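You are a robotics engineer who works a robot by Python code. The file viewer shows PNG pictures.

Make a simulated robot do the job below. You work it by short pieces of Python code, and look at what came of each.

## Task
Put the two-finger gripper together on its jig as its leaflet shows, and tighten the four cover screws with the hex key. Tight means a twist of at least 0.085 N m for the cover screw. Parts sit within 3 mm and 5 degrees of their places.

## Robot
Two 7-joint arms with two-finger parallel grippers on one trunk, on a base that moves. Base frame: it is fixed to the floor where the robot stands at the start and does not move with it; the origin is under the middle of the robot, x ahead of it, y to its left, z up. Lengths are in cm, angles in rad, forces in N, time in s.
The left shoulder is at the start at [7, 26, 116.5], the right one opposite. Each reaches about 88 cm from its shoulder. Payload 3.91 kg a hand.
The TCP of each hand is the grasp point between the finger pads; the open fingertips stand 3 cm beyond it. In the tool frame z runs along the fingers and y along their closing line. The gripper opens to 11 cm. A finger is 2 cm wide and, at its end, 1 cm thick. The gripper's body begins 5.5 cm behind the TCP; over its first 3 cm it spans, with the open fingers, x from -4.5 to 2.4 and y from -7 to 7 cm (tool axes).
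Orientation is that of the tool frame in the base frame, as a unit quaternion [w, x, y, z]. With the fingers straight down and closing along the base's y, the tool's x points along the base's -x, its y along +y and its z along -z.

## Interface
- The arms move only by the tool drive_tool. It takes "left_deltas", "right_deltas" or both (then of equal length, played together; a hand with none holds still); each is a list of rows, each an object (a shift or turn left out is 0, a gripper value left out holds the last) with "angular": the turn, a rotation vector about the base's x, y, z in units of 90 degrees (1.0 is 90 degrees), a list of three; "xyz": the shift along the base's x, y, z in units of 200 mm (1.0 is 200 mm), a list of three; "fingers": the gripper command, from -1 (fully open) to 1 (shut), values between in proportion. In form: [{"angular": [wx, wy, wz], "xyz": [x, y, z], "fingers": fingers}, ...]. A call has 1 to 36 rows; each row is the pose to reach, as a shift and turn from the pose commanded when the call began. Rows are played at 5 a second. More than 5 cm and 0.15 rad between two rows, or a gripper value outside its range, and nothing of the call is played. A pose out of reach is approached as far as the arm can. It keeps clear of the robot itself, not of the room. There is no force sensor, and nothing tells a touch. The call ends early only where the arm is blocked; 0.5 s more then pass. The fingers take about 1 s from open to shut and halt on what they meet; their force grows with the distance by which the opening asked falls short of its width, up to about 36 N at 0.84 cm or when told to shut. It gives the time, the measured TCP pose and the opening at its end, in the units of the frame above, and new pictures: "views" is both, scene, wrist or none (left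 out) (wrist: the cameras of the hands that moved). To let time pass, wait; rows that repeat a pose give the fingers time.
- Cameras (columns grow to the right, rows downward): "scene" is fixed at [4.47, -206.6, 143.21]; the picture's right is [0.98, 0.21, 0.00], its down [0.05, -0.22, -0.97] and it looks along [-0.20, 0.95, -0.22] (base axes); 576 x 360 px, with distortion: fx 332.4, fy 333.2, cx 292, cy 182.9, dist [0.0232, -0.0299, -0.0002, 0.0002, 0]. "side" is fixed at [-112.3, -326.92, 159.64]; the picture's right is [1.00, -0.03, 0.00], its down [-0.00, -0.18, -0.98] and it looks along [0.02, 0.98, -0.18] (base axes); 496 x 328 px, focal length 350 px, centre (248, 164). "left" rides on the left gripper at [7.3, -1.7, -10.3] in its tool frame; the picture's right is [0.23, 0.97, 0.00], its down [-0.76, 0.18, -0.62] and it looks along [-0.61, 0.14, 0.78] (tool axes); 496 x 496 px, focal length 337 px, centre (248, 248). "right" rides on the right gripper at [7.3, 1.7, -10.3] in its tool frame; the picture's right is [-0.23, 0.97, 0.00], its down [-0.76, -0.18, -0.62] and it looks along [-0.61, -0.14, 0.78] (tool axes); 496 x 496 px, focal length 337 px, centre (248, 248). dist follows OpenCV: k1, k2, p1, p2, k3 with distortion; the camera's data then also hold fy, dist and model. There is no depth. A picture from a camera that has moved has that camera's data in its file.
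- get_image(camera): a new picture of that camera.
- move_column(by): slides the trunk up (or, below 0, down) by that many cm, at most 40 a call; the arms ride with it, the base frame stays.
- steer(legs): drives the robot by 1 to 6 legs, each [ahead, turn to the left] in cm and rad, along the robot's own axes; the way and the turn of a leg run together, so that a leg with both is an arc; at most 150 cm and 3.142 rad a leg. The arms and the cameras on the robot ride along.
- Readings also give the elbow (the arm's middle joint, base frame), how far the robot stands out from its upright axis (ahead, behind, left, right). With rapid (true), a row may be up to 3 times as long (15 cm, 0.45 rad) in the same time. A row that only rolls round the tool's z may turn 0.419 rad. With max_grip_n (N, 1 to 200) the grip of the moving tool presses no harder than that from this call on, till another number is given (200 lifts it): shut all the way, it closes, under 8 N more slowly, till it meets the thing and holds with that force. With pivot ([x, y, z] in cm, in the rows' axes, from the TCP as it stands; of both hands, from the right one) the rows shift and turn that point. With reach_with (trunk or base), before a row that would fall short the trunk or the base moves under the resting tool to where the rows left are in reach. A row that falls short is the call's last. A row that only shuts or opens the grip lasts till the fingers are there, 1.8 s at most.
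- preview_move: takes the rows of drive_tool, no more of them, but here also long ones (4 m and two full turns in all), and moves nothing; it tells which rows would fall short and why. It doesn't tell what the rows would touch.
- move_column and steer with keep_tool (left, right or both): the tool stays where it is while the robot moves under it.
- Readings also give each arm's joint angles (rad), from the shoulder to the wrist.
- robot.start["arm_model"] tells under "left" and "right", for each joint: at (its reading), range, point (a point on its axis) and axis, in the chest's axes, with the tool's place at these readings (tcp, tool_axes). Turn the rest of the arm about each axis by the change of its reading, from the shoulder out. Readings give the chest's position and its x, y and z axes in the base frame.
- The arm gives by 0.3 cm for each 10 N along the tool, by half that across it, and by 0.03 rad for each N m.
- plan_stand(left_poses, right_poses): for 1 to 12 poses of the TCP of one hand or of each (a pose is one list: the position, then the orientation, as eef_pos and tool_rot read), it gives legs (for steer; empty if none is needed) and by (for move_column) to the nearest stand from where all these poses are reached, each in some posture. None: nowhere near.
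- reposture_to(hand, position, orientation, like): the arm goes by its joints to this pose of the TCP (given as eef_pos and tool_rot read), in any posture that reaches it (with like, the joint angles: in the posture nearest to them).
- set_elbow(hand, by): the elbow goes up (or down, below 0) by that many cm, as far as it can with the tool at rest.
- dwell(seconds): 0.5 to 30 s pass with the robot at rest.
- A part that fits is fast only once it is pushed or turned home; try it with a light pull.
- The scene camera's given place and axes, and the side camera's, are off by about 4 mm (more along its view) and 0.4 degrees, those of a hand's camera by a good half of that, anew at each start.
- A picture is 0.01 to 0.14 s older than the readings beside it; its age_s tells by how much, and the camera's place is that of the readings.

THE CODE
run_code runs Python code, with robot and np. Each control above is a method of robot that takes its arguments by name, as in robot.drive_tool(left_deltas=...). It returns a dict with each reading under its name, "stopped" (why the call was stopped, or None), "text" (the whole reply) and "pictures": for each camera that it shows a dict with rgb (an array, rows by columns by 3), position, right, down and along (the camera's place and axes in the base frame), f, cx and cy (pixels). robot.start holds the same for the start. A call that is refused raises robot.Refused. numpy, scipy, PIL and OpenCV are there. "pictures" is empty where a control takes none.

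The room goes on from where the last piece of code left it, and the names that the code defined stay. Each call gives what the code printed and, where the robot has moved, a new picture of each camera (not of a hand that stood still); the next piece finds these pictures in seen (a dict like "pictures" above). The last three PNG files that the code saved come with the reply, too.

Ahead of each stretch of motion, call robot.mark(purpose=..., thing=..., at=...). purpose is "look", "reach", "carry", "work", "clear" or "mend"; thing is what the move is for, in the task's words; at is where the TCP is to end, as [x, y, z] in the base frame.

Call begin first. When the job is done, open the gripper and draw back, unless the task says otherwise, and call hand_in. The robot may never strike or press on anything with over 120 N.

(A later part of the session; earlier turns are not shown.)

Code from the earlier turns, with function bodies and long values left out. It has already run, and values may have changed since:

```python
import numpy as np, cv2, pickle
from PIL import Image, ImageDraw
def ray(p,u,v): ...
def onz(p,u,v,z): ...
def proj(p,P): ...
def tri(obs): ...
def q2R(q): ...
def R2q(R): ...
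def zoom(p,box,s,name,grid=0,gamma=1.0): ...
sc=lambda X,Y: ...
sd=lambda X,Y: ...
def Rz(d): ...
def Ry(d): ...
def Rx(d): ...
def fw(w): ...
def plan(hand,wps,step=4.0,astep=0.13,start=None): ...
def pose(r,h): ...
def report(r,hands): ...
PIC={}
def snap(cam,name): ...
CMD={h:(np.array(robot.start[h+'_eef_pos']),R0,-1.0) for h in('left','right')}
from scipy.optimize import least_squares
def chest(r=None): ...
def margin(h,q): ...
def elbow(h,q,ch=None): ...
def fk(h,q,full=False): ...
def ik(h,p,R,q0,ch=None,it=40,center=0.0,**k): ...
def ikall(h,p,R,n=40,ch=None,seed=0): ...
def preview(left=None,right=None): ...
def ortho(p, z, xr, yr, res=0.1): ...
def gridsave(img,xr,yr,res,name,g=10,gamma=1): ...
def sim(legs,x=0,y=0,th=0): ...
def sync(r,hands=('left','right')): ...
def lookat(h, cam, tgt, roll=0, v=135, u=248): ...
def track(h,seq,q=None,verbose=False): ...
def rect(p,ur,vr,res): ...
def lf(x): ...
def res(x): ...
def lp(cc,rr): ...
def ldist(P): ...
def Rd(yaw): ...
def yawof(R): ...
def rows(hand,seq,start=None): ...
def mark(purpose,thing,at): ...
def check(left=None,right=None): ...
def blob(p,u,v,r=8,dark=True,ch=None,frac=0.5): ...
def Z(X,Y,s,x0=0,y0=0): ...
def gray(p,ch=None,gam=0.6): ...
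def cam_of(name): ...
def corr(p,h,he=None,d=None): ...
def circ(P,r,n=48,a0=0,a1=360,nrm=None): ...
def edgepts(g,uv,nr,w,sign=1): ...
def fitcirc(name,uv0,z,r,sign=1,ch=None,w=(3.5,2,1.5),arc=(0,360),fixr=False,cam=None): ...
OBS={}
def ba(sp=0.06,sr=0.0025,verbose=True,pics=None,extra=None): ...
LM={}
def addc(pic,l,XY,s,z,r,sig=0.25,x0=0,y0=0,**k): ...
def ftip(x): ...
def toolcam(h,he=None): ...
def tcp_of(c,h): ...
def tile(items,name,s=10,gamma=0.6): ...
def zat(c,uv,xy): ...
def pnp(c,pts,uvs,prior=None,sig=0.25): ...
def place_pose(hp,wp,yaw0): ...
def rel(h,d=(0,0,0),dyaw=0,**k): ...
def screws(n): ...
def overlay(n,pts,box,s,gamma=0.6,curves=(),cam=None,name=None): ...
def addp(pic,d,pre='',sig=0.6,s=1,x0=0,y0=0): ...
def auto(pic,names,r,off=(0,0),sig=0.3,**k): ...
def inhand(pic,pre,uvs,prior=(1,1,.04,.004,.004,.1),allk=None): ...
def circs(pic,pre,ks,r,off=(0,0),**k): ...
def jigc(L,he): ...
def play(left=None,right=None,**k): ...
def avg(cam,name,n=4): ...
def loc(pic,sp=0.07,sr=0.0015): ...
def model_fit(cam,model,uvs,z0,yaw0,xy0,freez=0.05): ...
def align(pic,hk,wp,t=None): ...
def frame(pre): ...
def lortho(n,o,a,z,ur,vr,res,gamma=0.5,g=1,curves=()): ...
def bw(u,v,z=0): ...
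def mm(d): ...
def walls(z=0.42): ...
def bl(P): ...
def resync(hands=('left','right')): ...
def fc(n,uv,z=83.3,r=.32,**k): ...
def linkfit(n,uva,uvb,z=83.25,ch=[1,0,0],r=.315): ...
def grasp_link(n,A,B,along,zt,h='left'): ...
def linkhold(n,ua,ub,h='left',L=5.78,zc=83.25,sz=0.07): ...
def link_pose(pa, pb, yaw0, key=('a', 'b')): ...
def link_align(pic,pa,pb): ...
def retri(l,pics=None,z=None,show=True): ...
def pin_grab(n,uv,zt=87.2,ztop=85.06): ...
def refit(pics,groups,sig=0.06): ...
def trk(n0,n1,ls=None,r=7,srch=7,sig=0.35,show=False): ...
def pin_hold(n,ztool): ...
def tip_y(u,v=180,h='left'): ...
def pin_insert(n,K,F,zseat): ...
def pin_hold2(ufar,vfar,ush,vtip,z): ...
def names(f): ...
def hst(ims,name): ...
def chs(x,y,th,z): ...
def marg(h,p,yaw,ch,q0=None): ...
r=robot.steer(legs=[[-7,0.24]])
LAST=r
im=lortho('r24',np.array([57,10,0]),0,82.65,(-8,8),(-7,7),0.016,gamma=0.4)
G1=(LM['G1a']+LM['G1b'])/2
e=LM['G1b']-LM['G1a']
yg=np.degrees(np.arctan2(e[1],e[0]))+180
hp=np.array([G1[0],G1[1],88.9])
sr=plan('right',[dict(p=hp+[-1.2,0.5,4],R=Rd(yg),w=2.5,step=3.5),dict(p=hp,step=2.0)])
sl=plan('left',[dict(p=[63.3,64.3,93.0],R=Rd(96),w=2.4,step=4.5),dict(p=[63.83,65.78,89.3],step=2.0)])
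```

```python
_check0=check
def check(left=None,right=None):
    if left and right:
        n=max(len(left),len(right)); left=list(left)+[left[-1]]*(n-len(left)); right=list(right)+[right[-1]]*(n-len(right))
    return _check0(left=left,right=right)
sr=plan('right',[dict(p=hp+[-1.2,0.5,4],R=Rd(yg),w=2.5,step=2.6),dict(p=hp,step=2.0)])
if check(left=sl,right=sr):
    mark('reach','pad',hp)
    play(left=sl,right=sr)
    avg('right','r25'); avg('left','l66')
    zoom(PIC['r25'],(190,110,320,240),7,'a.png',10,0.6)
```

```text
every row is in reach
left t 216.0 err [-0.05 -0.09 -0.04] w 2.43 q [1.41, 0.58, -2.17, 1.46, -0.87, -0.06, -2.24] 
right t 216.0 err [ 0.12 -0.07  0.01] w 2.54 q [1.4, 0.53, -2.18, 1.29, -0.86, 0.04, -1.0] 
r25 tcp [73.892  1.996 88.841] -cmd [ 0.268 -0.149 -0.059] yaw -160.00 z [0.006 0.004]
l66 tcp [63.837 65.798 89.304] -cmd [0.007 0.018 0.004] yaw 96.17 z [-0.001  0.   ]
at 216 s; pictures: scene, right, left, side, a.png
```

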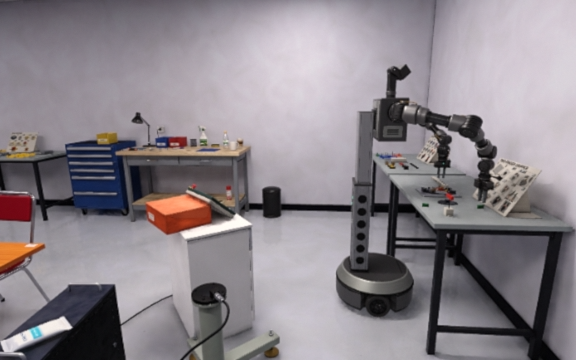

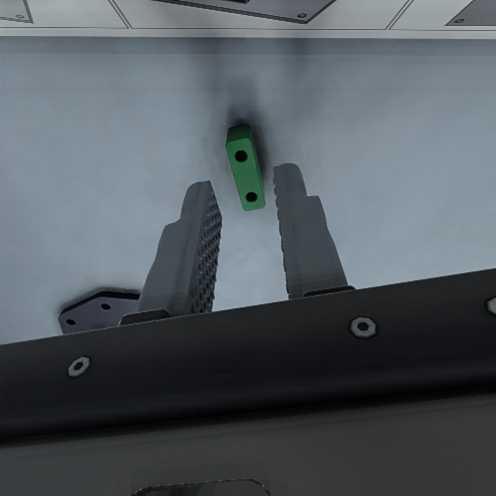

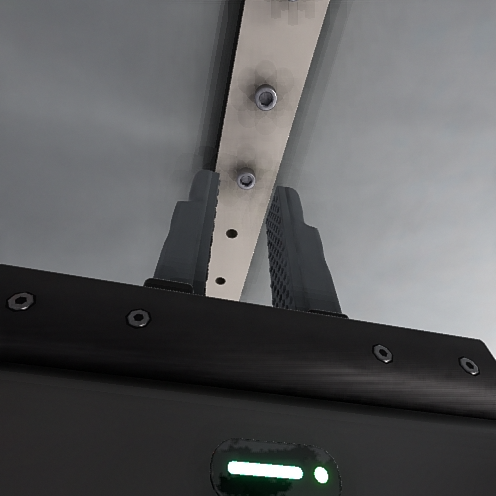

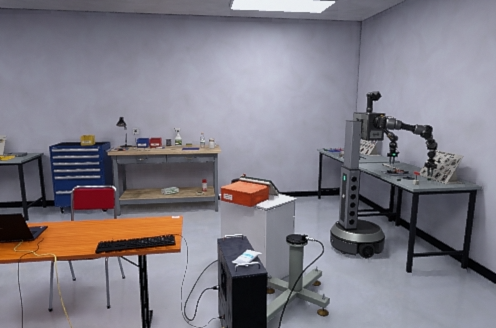

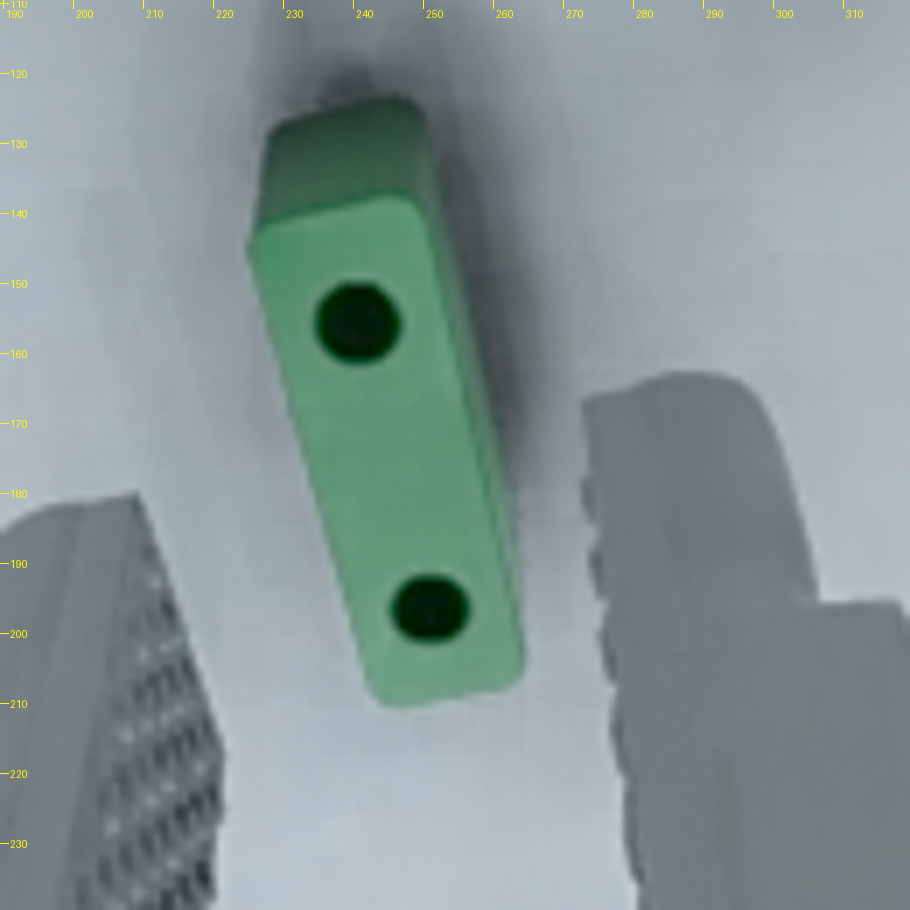

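```python
def padfit(n,ua,ub,z,cam=None):
    c=cam or cam_of(n); out=[]
    for uv in (ua,ub):
        q=fitcirc(n,uv,z,0.27,sign=1,ch=[0,1,0],cam=c); out.append(q[0]); print(np.round(q[0],2),'r %.3f e %.2f n %d'%q[1:])
    A,B=[onz(c,*q,z) for q in out]; print(A,B,'L %.3f'%np.linalg.norm(A-B),'dir %.2f'%np.degrees(np.arctan2(*(A-B)[1::-1])))
    return A,B,out
A,B,uv=padfit('r25',(240.6,155.6),(251,196.5),84.06)
t,R=tcp_of(cam_of('r25'),'right'); print(t,LAST['right_eef_pos'])
print('leaflet edge',[onz(cam_of('r25'),*q,82.05).round(2) for q in ((20,37),(250,38),(480,40))])
```

```text
[240.65 155.75] r 0.275 e 0.09 n 48
[250.99 196.59] r 0.270 e 0.01 n 48
[74.773  2.374 84.06 ] [72.723  1.629 84.06 ] L 2.181 dir 19.98
[73.892  1.996 88.841] [73.74, 2.07, 88.91]
leaflet edge [array([78.  , 12.23, 82.05]), array([79.18,  2.51, 82.05]), array([80.33, -7.2 , 82.05])]
at 216 s; pictures: none, as the robot has not moved
```

```python
d=np.array([-0.18,-0.01,-2.49])
mark('reach','pad',CMD['right'][0]+d)
play(right=plan('right',[rel('right',d,step=1.3),dict(w=0)]))
avg('right','r26')
zoom(PIC['r26'],(190,120,320,250),7,'a.png',10,0.6)
```

```text
right t 217.5 err [ 0.2   0.03 -0.1 ] w 1.14 q [1.35, 0.51, -2.18, 1.23, -0.82, 0.04, -1.02] 
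r26 tcp [73.559  2.046 86.337] -cmd [ 0.115 -0.089 -0.073] yaw -159.91 z [0.004 0.006]
at 218 s; pictures: scene, right, side, a.png
```

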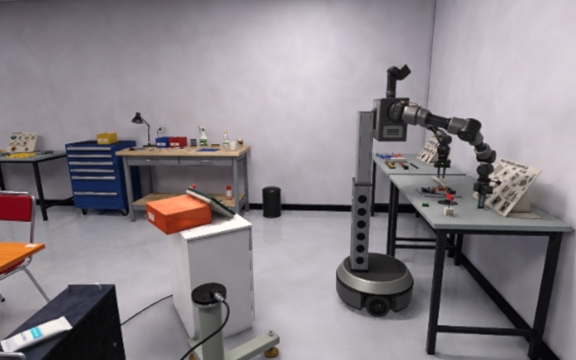

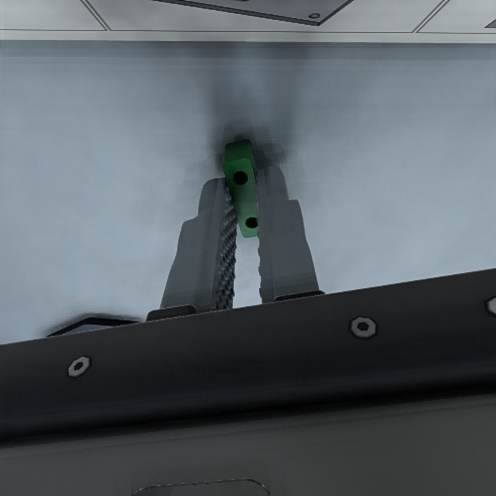

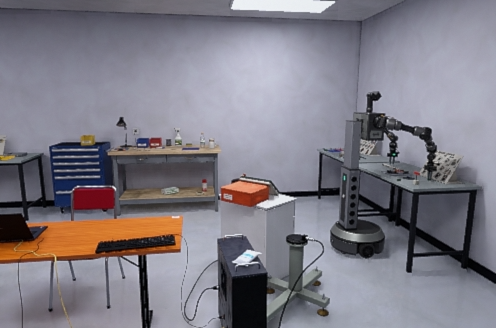

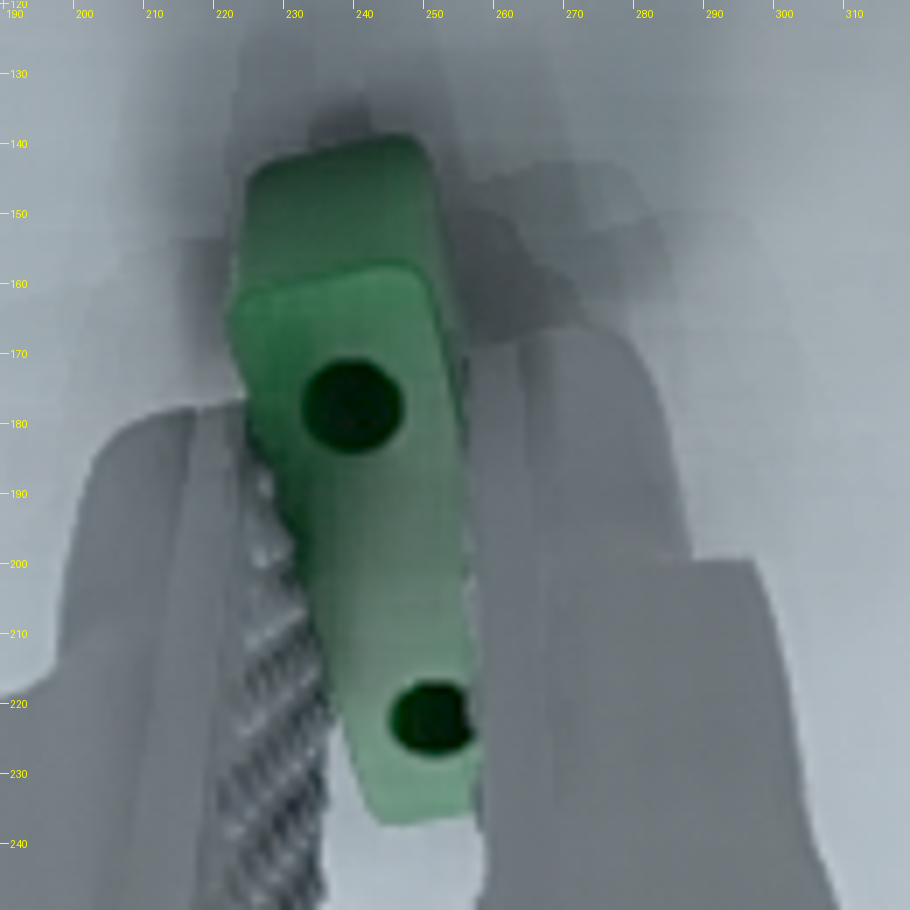

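```python
def padhold(n,ua,ub,z0=2.33,arcb=(0,360),L=2.2,sz=0.06):
    tc=toolcam('right'); c=cam_of(n); t,R=tcp_of(c,'right'); zw=t[2]-z0
    qa=fitcirc(n,ua,zw,0.27,ch=[0,1,0]); qb=fitcirc(n,ub,zw,0.27,ch=[0,1,0],arc=arcb,fixr=True)
    print(qa,qb)
    s=least_squares(lambda z:[(np.linalg.norm(onz(tc,*qa[0],z[0])-onz(tc,*qb[0],z[0]))-L)/0.012,(z[0]-z0)/sz],[z0]); z=s.x[0]
    a,b=onz(tc,*qa[0],z),onz(tc,*qb[0],z); print('a',a,'b',b,'L %.3f'%np.linalg.norm(a-b))
    return {'a':a,'b':b}
HOLD=padhold('r26',(239.8,177.4),(251.7,222),2.32,arcb=(-20,200))
def pad_pose(pa,pb,zbot,yaw0=187):
    """TCP pose that puts held holes a,b over world pa,pb, pad bottom at zbot"""
    e=pa-pb; f=Rd(yaw0).apply(HOLD['a']-HOLD['b']); dy=(np.degrees(np.arctan2(e[1],e[0])-np.arctan2(f[1],f[0]))+180)%360-180
    R=Rd(yaw0+dy); m=(pa+pb)/2; m=np.array([m[0],m[1],zbot+2.0]); return m-R.apply((HOLD['a']+HOLD['b'])/2),R
ph,Rg=pad_pose(LM['A1p2'],LM['A1p1'],85.5); print(ph,yawof(Rg))
p0=CMD['right'][0]
seq=plan('right',[rel('right',(-0.1,0,1.5),step=1.5),dict(p=p0+[-1.5,2.5,5.0],step=3),dict(p=[ph[0]+0.3,ph[1]-1.5,91.8],R=Rg,step=4.2),dict(p=ph,step=1.3)])
if check(right=seq):
    mark('carry','pad',ph)
    play(right=seq)
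    avg('right','r27')
    zoom(PIC['r27'],(130,100,320,260),6,'a.png',10,0.6)
```

```text
(array([239.894, 177.759]), np.float64(0.2912692734493598), 0.09713777095151835, 48) (array([251.337, 222.342]), np.float64(0.2701253388087079), 0.10925203870657564, 48)
a [1.046 0.003 2.334] b [-1.15  -0.017  2.334] L 2.197
[64.518 31.789 89.834] -171.71287955669342
every row is in reach
right t 220.8 err [ 0.15 -0.03  0.1 ] w 1.14 q [1.32, -0.03, -2.0, 1.27, -1.1, -0.12, -0.29] 
r27 tcp [64.732 31.871 89.906] -cmd [0.214 0.081 0.072] yaw -171.63 z [ 0.003 -0.003]
at 221 s; pictures: scene, right, side, a.png
```

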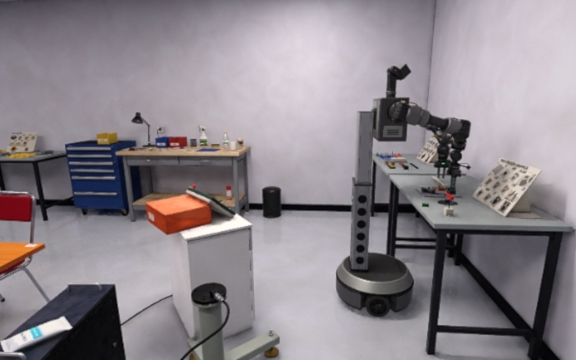

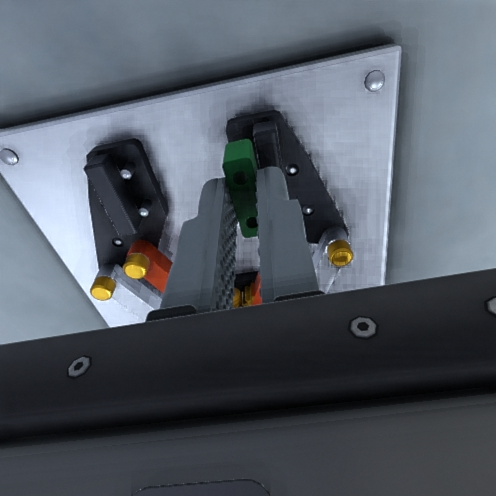

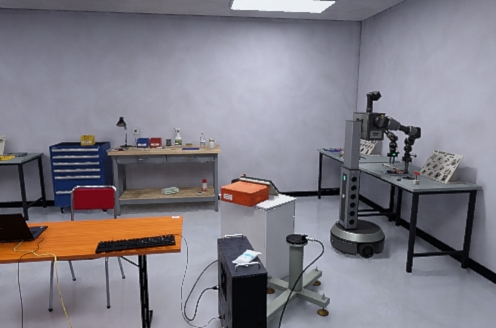

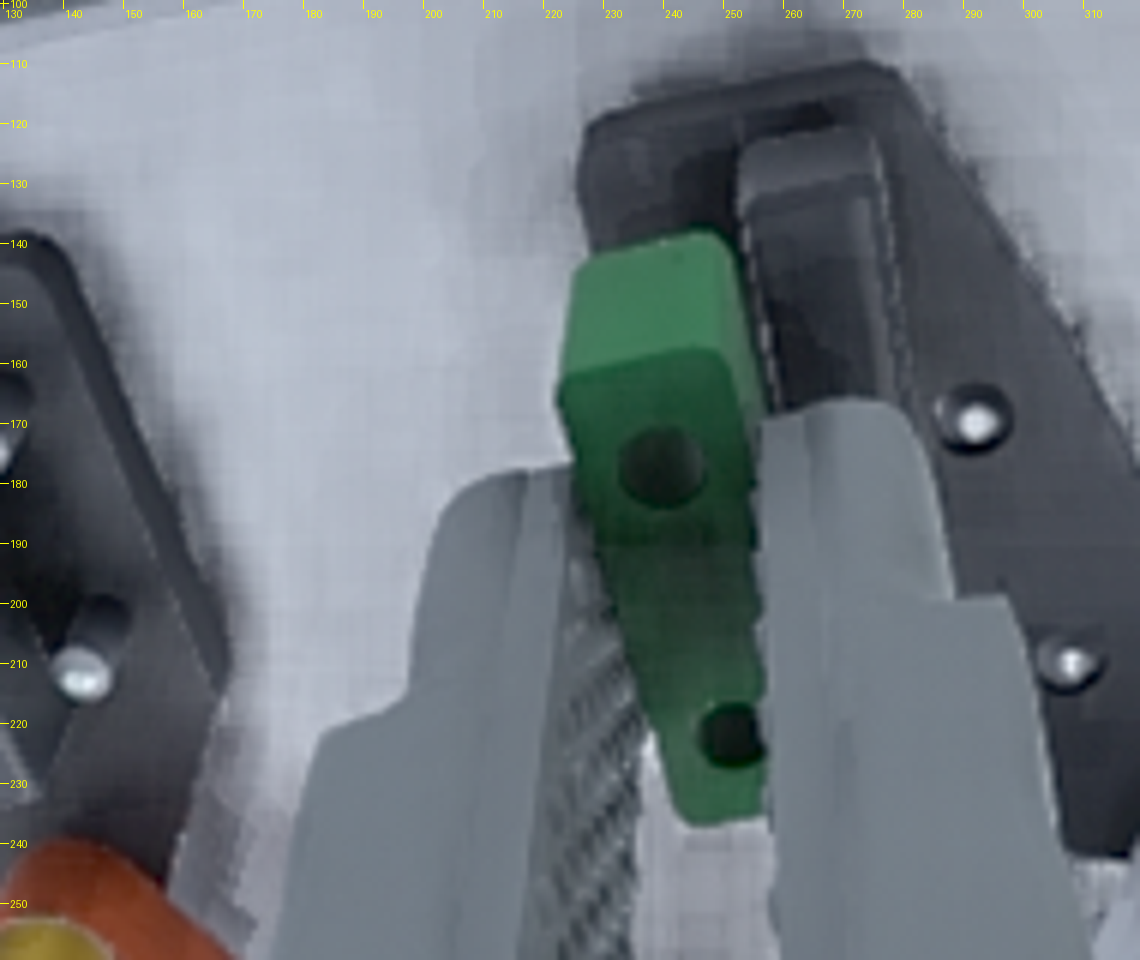

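```python
pts={k:v for k,v in LM.items() if k[:2] in('Js','Jt','A1','F1')}
print(pts)
overlay('r27',pts,(0,50,420,320),4,name='a.png')
print({k:v for k,v in OBS.items() if k[1] in('A1p1','A1p2','F1p1','F1p2')})
```

```text
{'JsNR': array([45.903, 23.114, 83.095]), 'JsFL': array([65.627, 44.165, 83.094]), 'JsFR': array([67.795, 25.749, 83.095]), 'JsNL': array([43.724, 41.562, 83.1  ]), 'JtfR2': array([64.048, 29.517, 83.739]), 'JtfL2': array([62.861, 39.597, 83.736]), 'JtfL1': array([60.234, 39.869, 83.737]), 'JthL': array([51.023, 35.895, 83.75 ]), 'JthR': array([51.668, 30.345, 83.739]), 'A1tI': array([60.687, 29.776, 83.878]), 'JtfR1': array([61.534, 28.616, 83.74 ]), 'A1p1': array([63.383, 31.642, 84.81 ]), 'A1p2': array([65.549, 31.936, 84.81 ]), 'A1tO': array([59.723, 27.021, 83.88 ]), 'F1tO': array([58.084, 40.926, 83.88 ]), 'F1tI': array([59.69 , 38.513, 83.88 ]), 'F1p1': array([62.79 , 37.366, 84.81 ]), 'F1p2': array([64.973, 37.654, 84.809])}
{('l8', 'A1p1'): (293.0, 140.0, 0.45), ('l8', 'A1p2'): (258.0, 131.66666666666666, 0.45), ('l12', 'A1p1'): (206.625, 258.875, 0.4), ('l12', 'A1p2'): (239.875, 264.375, 0.4), ('l7', 'A1p1'): (260.375, 232.375, 0.45), ('l7', 'A1p2'): (213.625, 223.125, 0.45), ('l13', 'A1p1'): (199.0, 292.3333333333333, 0.5), ('l15', 'A1p1'): (211.66666666666666, 239.0, 0.45), ('l15', 'A1p2'): (239.66666666666666, 244.0, 0.45), ('l15', 'F1p1'): (226.33333333333334, 172.33333333333334, 0.45), ('l15', 'F1p2'): (257.3333333333333, 178.66666666666666, 0.45), ('l20', 'F1p2'): (162.66666666666669, 269.0, 0.35), ('l20', 'A1p1'): (85.0, 192.33333333333334, 0.7), ('l23', 'F1p1'): (200.375, 73.875, 0.4), ('l23', 'F1p2'): (170.125, 102.625, 0.4), ('l26', 'A1p1'): (207.0, 56.666666666666664, 0.35), ('l27', 'A1p1'): (208.33333333333331, 59.666666666666664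, 0.35), ('l28', 'A1p1'): (203.66666666666669, 68.66666666666667, 0.35), ('l29', 'A1p1'): (279.0, 65.66666666666666, 0.4), ('l29', 'F1p2'): (149.0, 50.33333333333333, 0.4), ('l29', 'F1p1'): (168.33333333333331, 98.33333333333333, 0.4), ('l32', 'A1p1'): (133.0, 38.666666666666664, 0.35), ('l33', 'A1p1'): (123.33333333333333, 40.666666666666664, 0.35), ('l35', 'A1p1'): (212.66666666666666, 77.0, 0.4), ('l35', 'A1p2'): (193.66666666666666, 27.333333333333332, 0.4), ('l35', 'F1p2'): (85.0, 70.66666666666666, 0.4), ('l35', 'F1p1'): (110.33333333333334, 115.0, 0.4), ('l38', 'F1p1'): (128.33333333333331, 237.66666666666666, 0.35), ('l38', 'F1p2'): (112.66666666666666, 261.6666666666667, 0.35), ('l40', 'F1p1'): (160.125, 66.625, 0.4), ('l39', 'F1p1'): (117.33333333333333, 270.0, 0.4), ('l44', 'F1p2'): (168.875, 98.125, 0.35), ('l44', 'F1p1'): (209.875, 126.625, 0.35), ('l44', 'A1p1'): (287.625, 11.375, 0.35), ('l45', 'F1p2'): (165.33333333333331, 91.0, 0.4), ('l45', 'F1p1'): (209.66666666666666, 123.33333333333333, 0.4), ('l46', 'F1p2'): (np.float64(159.41679460904962), np.float64(94.48753266690136), 0.35), ('l46', 'F1p1'): (np.float64(207.05882358912027), np.float64(128.7607333952759), 0.35), ('l47', 'F1p2'): (np.float64(158.9440424144954), np.float64(96.3680881194347), 0.35), ('l47', 'F1p1'): (np.float64(206.6917876795929), np.float64(130.5661619125333), 0.35), ('l48', 'F1p2'): (np.float64(162.39454654680793), np.float64(93.57436282815269), 0.35), ('l48', 'F1p1'): (np.float64(208.63597974303977), np.float64(126.47847464107633), 0.35), ('l49', 'F1p2'): (np.float64(158.1820899520222), np.float64(98.16226848646713), 0.35), ('l49', 'F1p1'): (np.float64(206.51071316323564), np.float64(132.18181997536357), 0.35), ('l50', 'F1p2'): (np.float64(161.7248497801407), np.float64(94.09360069054154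), 0.35), ('l50', 'F1p1'): (np.float64(208.57330797265462), np.float64(127.58829709069278), 0.35), ('l51', 'F1p2'): (233.875, 7.375, 0.35), ('l51', 'F1p1'): (271.875, 40.375, 0.35), ('l54', 'F1p2'): (np.float64(168.89005499237933), np.float64(10.60937585299908), 0.35), ('l54', 'F1p1'): (np.float64(215.58454457345445), np.float64(47.58819510662045), 0.35), ('l55', 'F1p1'): (np.float64(215.752992584349), np.float64(50.74386090435951), 0.35), ('l58', 'A1p2'): (161.0, 212.66666666666666, 0.35), ('l59', 'A1p2'): (np.float64(152.08056271551288), np.float64(238.60943098072931), 0.35)}
at 221 s; pictures: a.png
```

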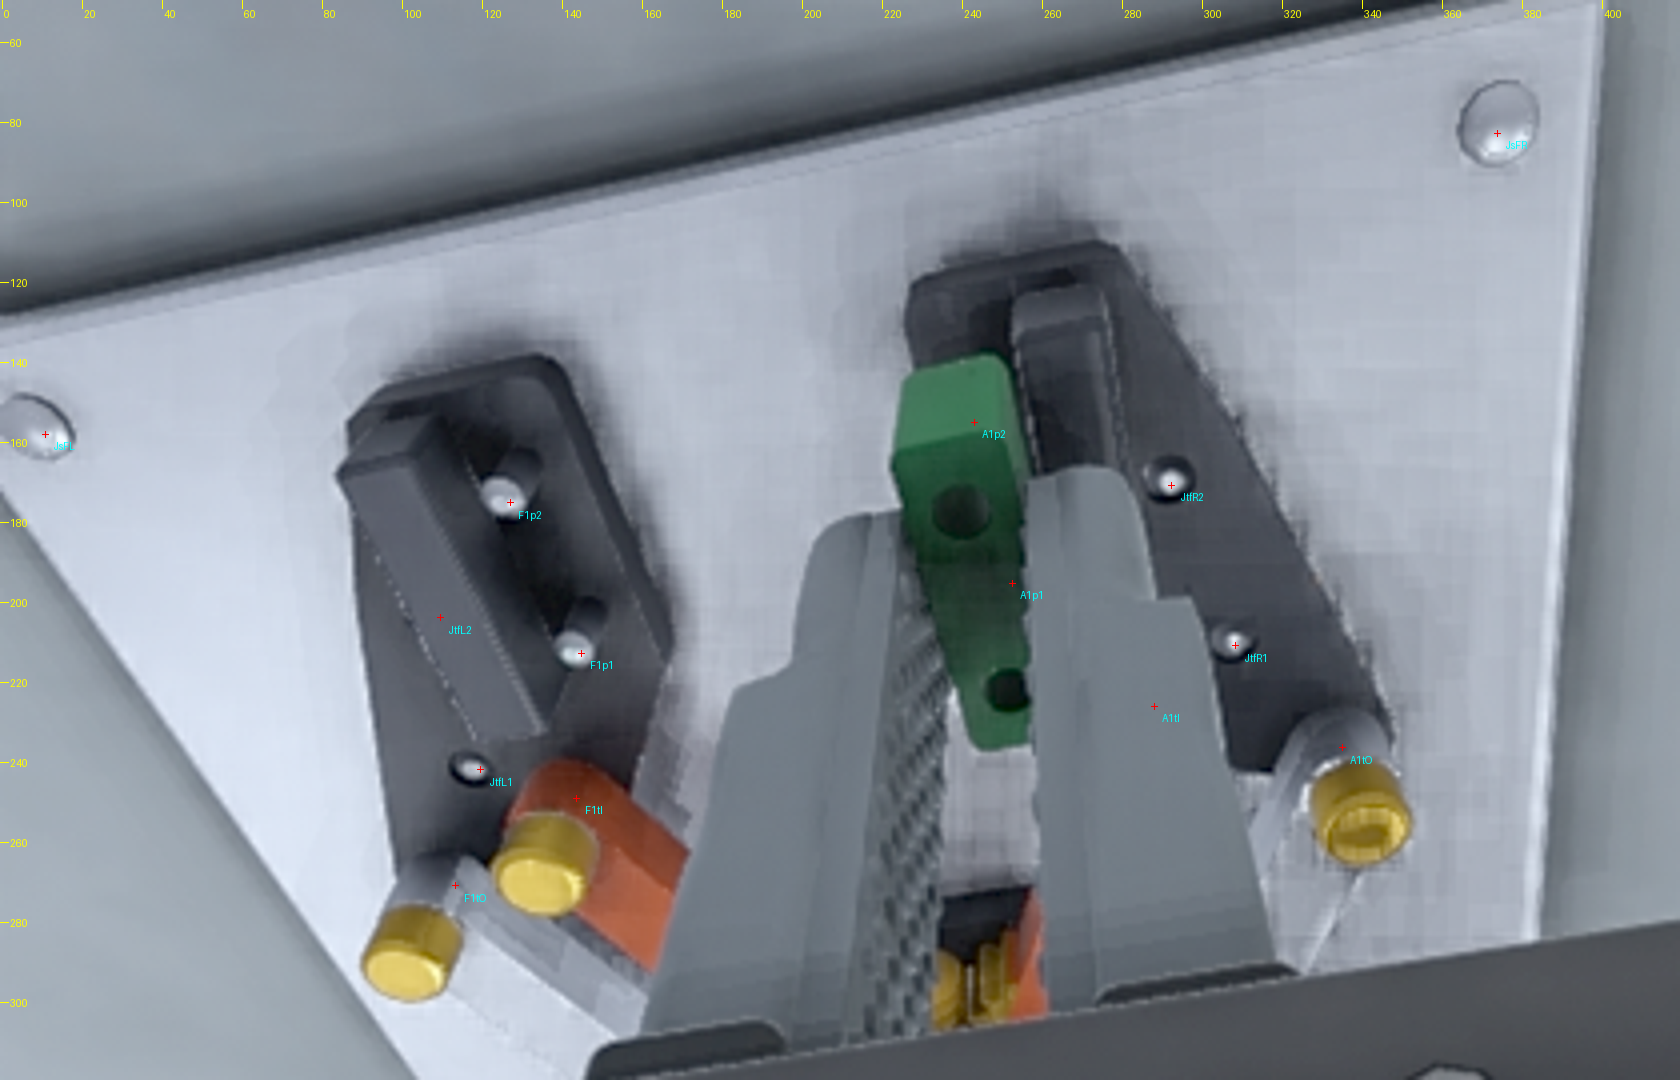

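```python
addp('r27',{'JtfR2':(1170,481),'JtfR1':(1234,641),'JtfL1':(474,768),'F1p2':(503,497),'F1p1':(575,651)},'',0.4,4,0,50)
addp('r27',{'JsFR':(1499,122),'JsFL':(35,427)},'',0.8,4,0,50)
loc('r27')
addp('l65',{'F1p2':(165,461),'F1p1':(305,466),'JthR':(1068,66),'JthL':(1046,474),'A1p1':(219,21)},'',0.4,5,50,0)
addp('l65',{'A1p2':(60,20)},'',0.6,5,50,0)
addp('l65',{'JsFL':(210,792),'JsNL':(1362,835)},'',0.6,5,50,0)
addc('l65','B1bRR',(1281,103),5,85.25,0.32,x0=50); addc('l65','B1bRL',(1234,483),5,85.25,0.32,x0=50); addc('l65','B1bFL',(1050,608),5,85.25,0.32,x0=50)
loc('l65')
for l in ('A1p1','A1p2','F1p1','F1p2'): print(l,onz(cam_of('l65'),*OBS[('l65',l)][:2],84.81)-LM[l])
a=overlay('r27',pts,(200,100,330,240),7); b=overlay('l65',pts,(45,0,175,140),7); hst([a,b],'a.png')
```

```text
loc r27 [-0.102 -0.029 -0.082] [-0.01  0.   -0.  ] res {'JtfR2': 0.23, 'JtfR1': 0.31, 'JtfL1': 0.25, 'F1p2': 0.18, 'F1p1': 0.39, 'JsFR': 0.83, 'JsFL': 0.5} tcp [64.629 31.841 89.824] -cmd [ 0.111  0.052 -0.01 ]
l65 B1bRR [304.549  20.342] r 0.228 e 0.27 n 48
l65 B1bRL [297.273  97.136] r 0.333 e 0.12 n 48
l65 B1bFL [260.083 122.372] r 0.365 e 0.15 n 48
loc l65 [ 0.001 -0.07  -0.069] [-0.   -0.   -0.04] res {'F1p2': 0.29, 'F1p1': 0.35, 'JthR': 0.23, 'JthL': 0.36, 'A1p1': 0.44, 'A1p2': 0.85, 'JsFL': 0.53, 'JsNL': 0.48, 'B1bRR': 2.22, 'B1bRL': 0.98, 'B1bFL': 0.39} tcp [ 52.08   36.463 102.902] -cmd [ 0.01   0.063 -0.058]
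A1p1 [ 0.03   0.008 -0.   ]
A1p2 [0.027 0.05  0.   ]
F1p1 [-0.027 -0.001 -0.   ]
F1p2 [-0.022 -0.013  0.001]
at 221 s; pictures: a.png
```

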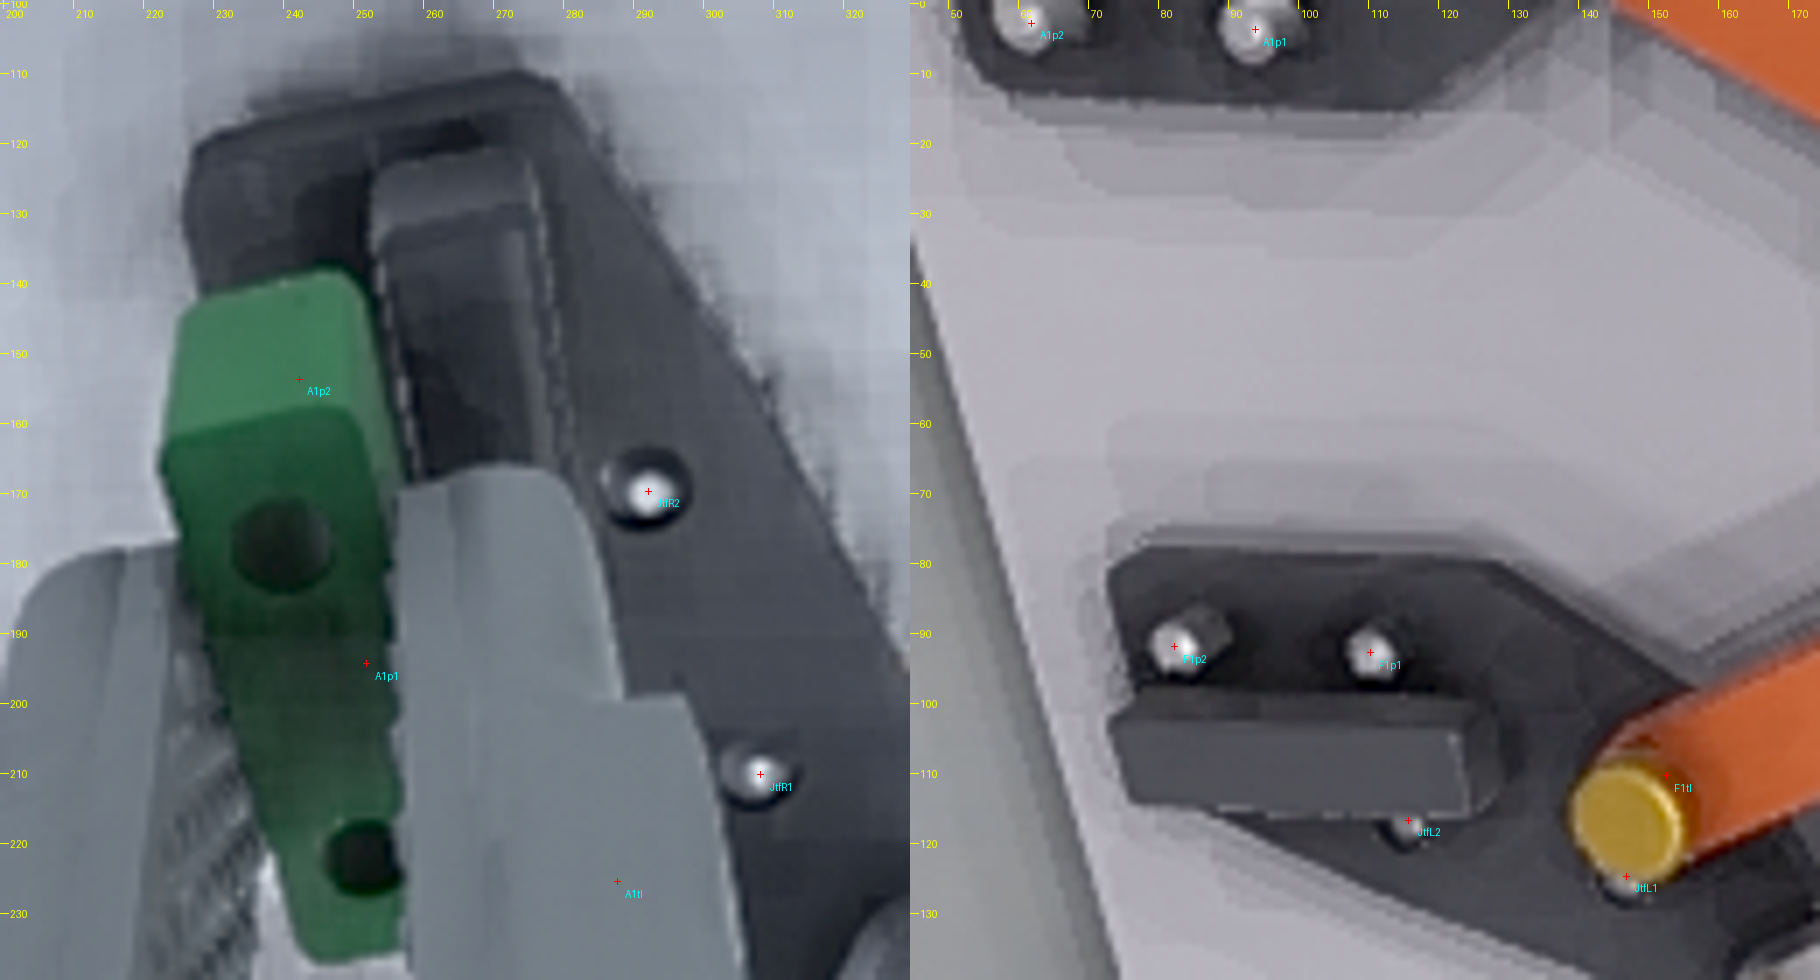

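```python
del OBS[('l65','B1bRR')]
def pad_insert(n,pa,pb,press=0.25):
    t,R=tcp_of(cam_of(n),'right'); A=t+R.apply(HOLD['a']); B=t+R.apply(HOLD['b'])
    e=pa-pb; f=A-B; dy=(np.degrees(np.arctan2(e[1],e[0])-np.arctan2(f[1],f[0]))+180)%360-180
    m=t+(Rz(dy)*R).apply((HOLD['a']+HOLD['b'])/2+[0,0,2.0]); d=(pa+pb)/2-m; zb=m[2]; print('bottom',m,'shift',d[:2],'dyaw %.2f'%dy)
    mark('carry','pad',CMD['right'][0]+[d[0],d[1],83.87-zb])
    play(right=plan('right',[rel('right',(d[0],d[1],-0.1),dy),rel('right',(d[0],d[1],84.3-zb),dy,step=0.3)]))
    r=LAST; err=pose(r,'right')[0]-CMD['right'][0]
    if err[2]>0.3: print('blocked?'); return False
    mark('work','pad',CMD['right'][0]+[0,0,-0.43])
    play(right=plan('right',[rel('right',(0,0,-0.43-press),step=0.25,hold=1)]))
    return True
pa=LM['A1p2']+[0.015,0.02,0]; pb=LM['A1p1']+[0.015,0.005,0]
pad_insert('r27',pa,pb)
avg('right','r28'); trk('r27','r28'); loc('r28')
zoom(PIC['r28'],(130,100,320,260),6,'a.png',10,0.6)
```

```text
bottom [64.59  31.828 85.49 ] shift [-0.109 -0.027] dyaw 0.31
right t 222.2 err [ 0.01 -0.03 -0.01] w 1.14 q [1.3, -0.04, -2.02, 1.24, -1.08, -0.13, -0.3] 
right t 223.1 err [0.04 0.06 0.24] w 1.14 q [1.29, -0.04, -2.02, 1.22, -1.07, -0.12, -0.32] 
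r28 tcp [64.588 31.773 88.124] -cmd [0.179 0.011 0.16 ] yaw -171.59 z [ 0.005 -0.003]
loc r28 [-0.067  0.035 -0.03 ] [-0.02  0.   -0.03] res {'JtfR2': 0.39, 'JtfR1': 0.52, 'JtfL1': 0.31, 'F1p2': 0.25, 'F1p1': 0.41, 'JsFR': 0.62} tcp [64.52  31.808 88.093] -cmd [0.112 0.046 0.129]
at 223 s; pictures: scene, right, side, a.png
```

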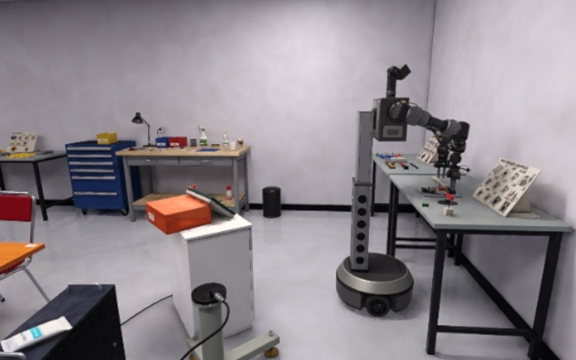

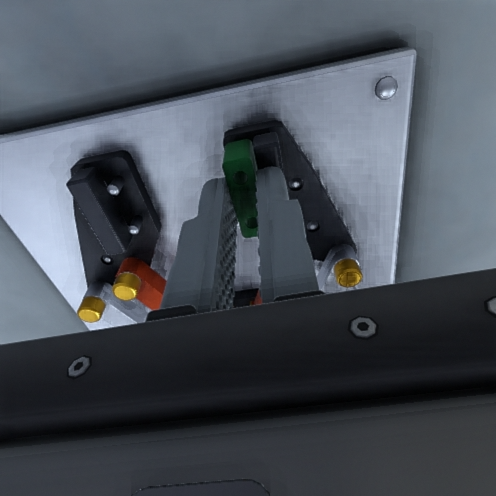

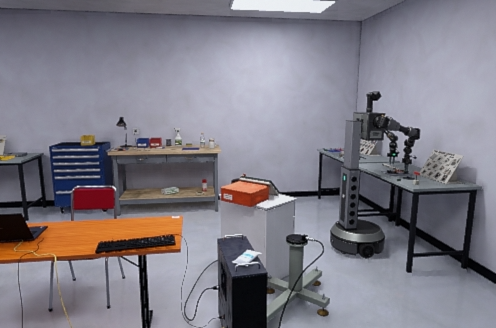

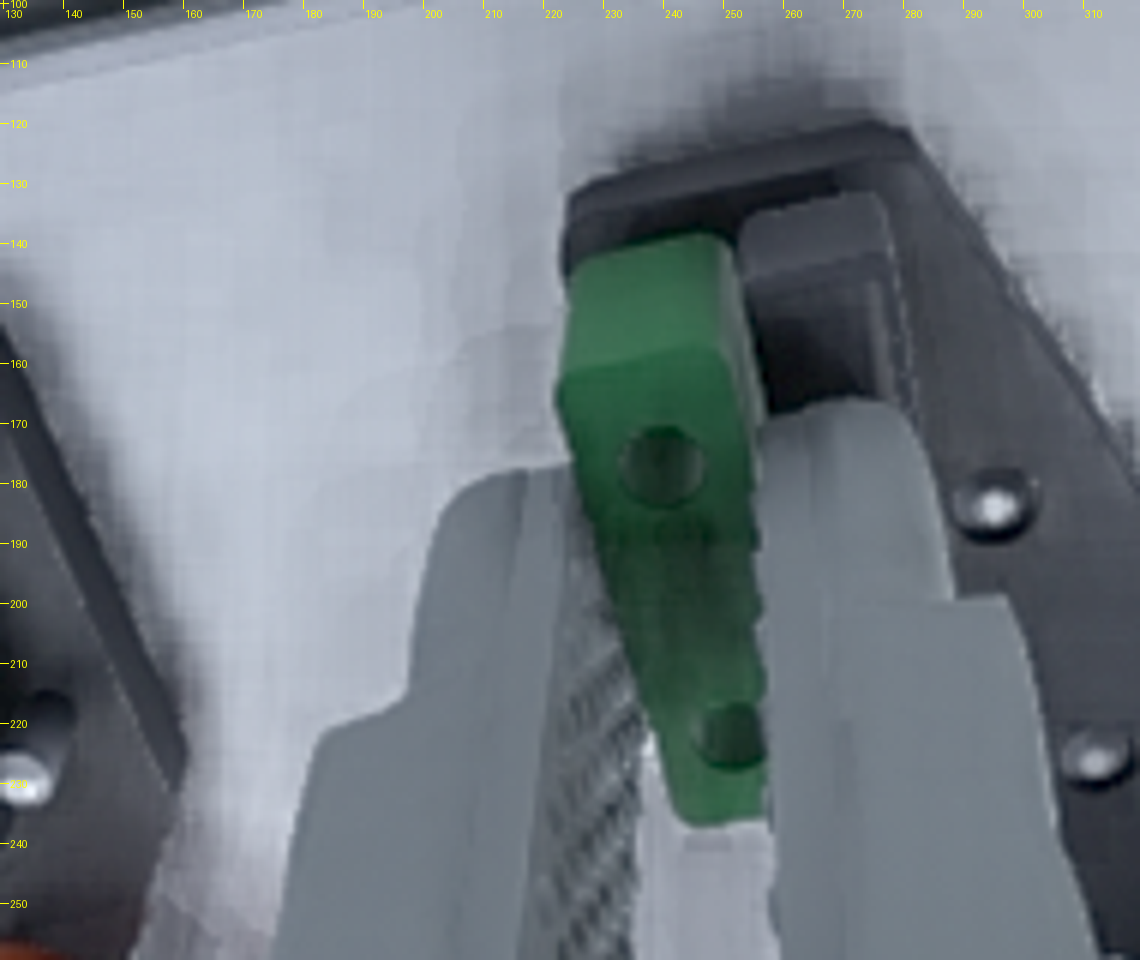

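```python
mark('work','pad',CMD['right'][0]+[0,0,0.55])
play(right=plan('right',[rel('right',(0,0,-0.55),step=0.28,hold=1)]))
avg('right','r29',2); trk('r28','r29'); loc('r29')
play(right=plan('right',[rel('right',(0,0,1.05),step=0.35)]))
avg('right','r30'); trk('r28','r30'); loc('r30')
hst([zoom(PIC[n],(210,105,320,245),5,'/tmp/t.bmp',10,0.6) for n in ('r28','r29','r30')],'a.png')
```

```text
right t 223.8 err [0.03 0.06 0.78] w 1.14 q [1.29, -0.04, -2.02, 1.22, -1.07, -0.12, -0.32] 
r29 tcp [64.589 31.777 88.118] -cmd [0.18  0.015 0.705] yaw -171.56 z [ 0.007 -0.003]
loc r29 [-0.077  0.033 -0.028] [-0.02 -0.   -0.03] res {'JtfR2': 0.4, 'JtfR1': 0.53, 'JtfL1': 0.43, 'F1p2': 0.3, 'F1p1': 0.33, 'JsFR': 0.63} tcp [64.512 31.81  88.09 ] -cmd [0.103 0.047 0.676]
right t 224.8 err [ 0.05 -0.    0.03] w 1.14 q [1.3, -0.04, -2.02, 1.23, -1.08, -0.13, -0.31] 
r30 tcp [64.587 31.805 88.542] -cmd [0.178 0.042 0.078] yaw -171.55 z [ 0.004 -0.002]
loc r30 [-0.048  0.019 -0.153] [-0.02 -0.   -0.04] res {'JtfR2': 0.4, 'JtfR1': 0.59, 'JtfL1': 0.36, 'F1p2': 0.24, 'F1p1': 0.62, 'JsFR': 0.84} tcp [64.538 31.824 88.389] -cmd [ 0.129  0.062 -0.075]
at 225 s; pictures: scene, side, a.png
```

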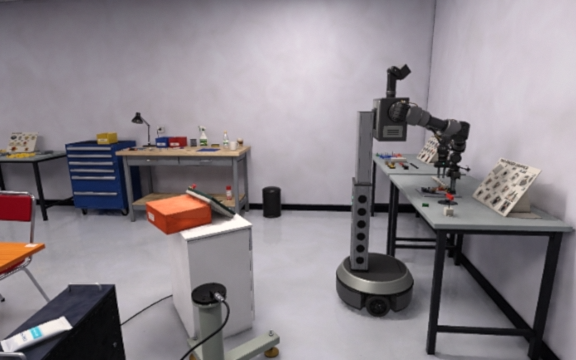

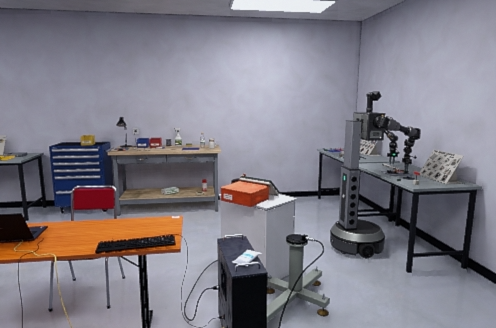

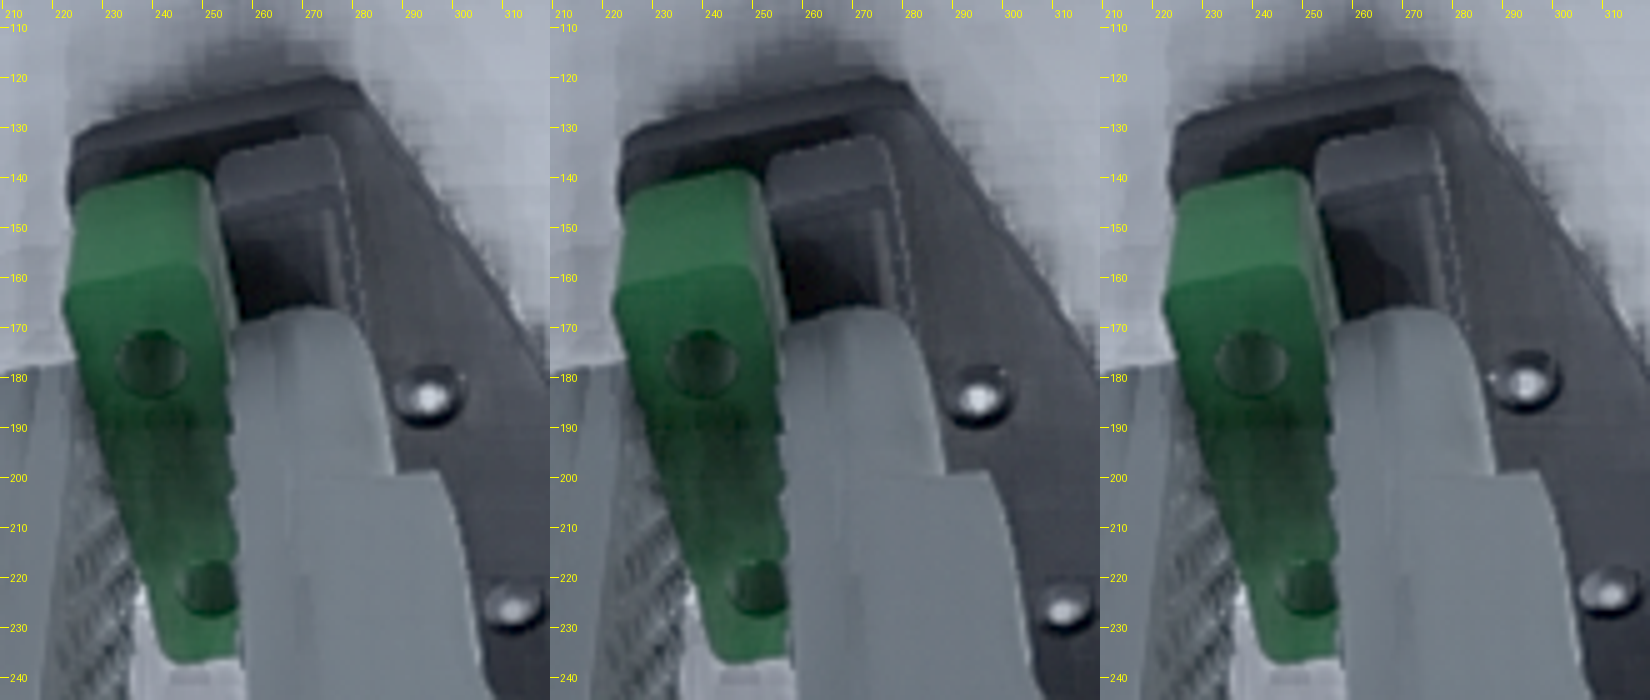

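```python
mark('work','pad',CMD['right'][0]+[0,0,-0.36])
play(right=plan('right',[rel('right',(0,0,-0.36),step=0.2)]))
mark('clear','pad',CMD['right'][0]+[0,0,3.5])
play(right=plan('right',[dict(w=1.6,hold=1),rel('right',(0,0,1.2),step=1.2),rel('right',(-0.5,-0.5,3.8),step=2.6,w=2.5)]))
avg('right','r31'); trk('r27','r31'); loc('r31')
A,B,uv=padfit('r31',proj(cam_of('r31'),[pa[0],pa[1],85.87]),proj(cam_of('r31'),[pb[0],pb[1],85.87]),85.87); print(A-pa,B-pb)
zoom(PIC['r31'],(130,80,320,240),6,'a.png',10,0.6)
```

```text
right t 226.0 err [0.11 0.07 0.19] w 1.14 q [1.29, -0.04, -2.02, 1.22, -1.07, -0.13, -0.32] 
right t 228.0 err [ 0.35 -0.   -0.03] w 2.55 q [1.35, 0.0, -1.97, 1.36, -1.14, -0.13, -0.24] 
r31 tcp [64.176 31.221 91.964] -cmd [ 0.268 -0.042  0.061] yaw -171.62 z [ 0.004 -0.004]
loc r31 [ 0.008  0.044 -0.191] [ 0.   -0.   -0.01] res {'JtfR2': 0.31, 'JtfL1': 0.23, 'F1p2': 0.05, 'F1p1': 0.42, 'JsFR': 0.53, 'JsFL': 0.34} tcp [64.184 31.265 91.773] -cmd [ 0.276  0.002 -0.131]
[229.53 136.69] r 0.280 e 0.09 n 48
[240.18 177.56] r 0.278 e 0.10 n 48
[65.63  31.926 85.87 ] [63.472 31.62  85.87 ] L 2.180 dir 8.08
[ 0.067 -0.03   1.06 ] [ 0.074 -0.027  1.06 ]
at 228 s; pictures: scene, right, side, a.png
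```

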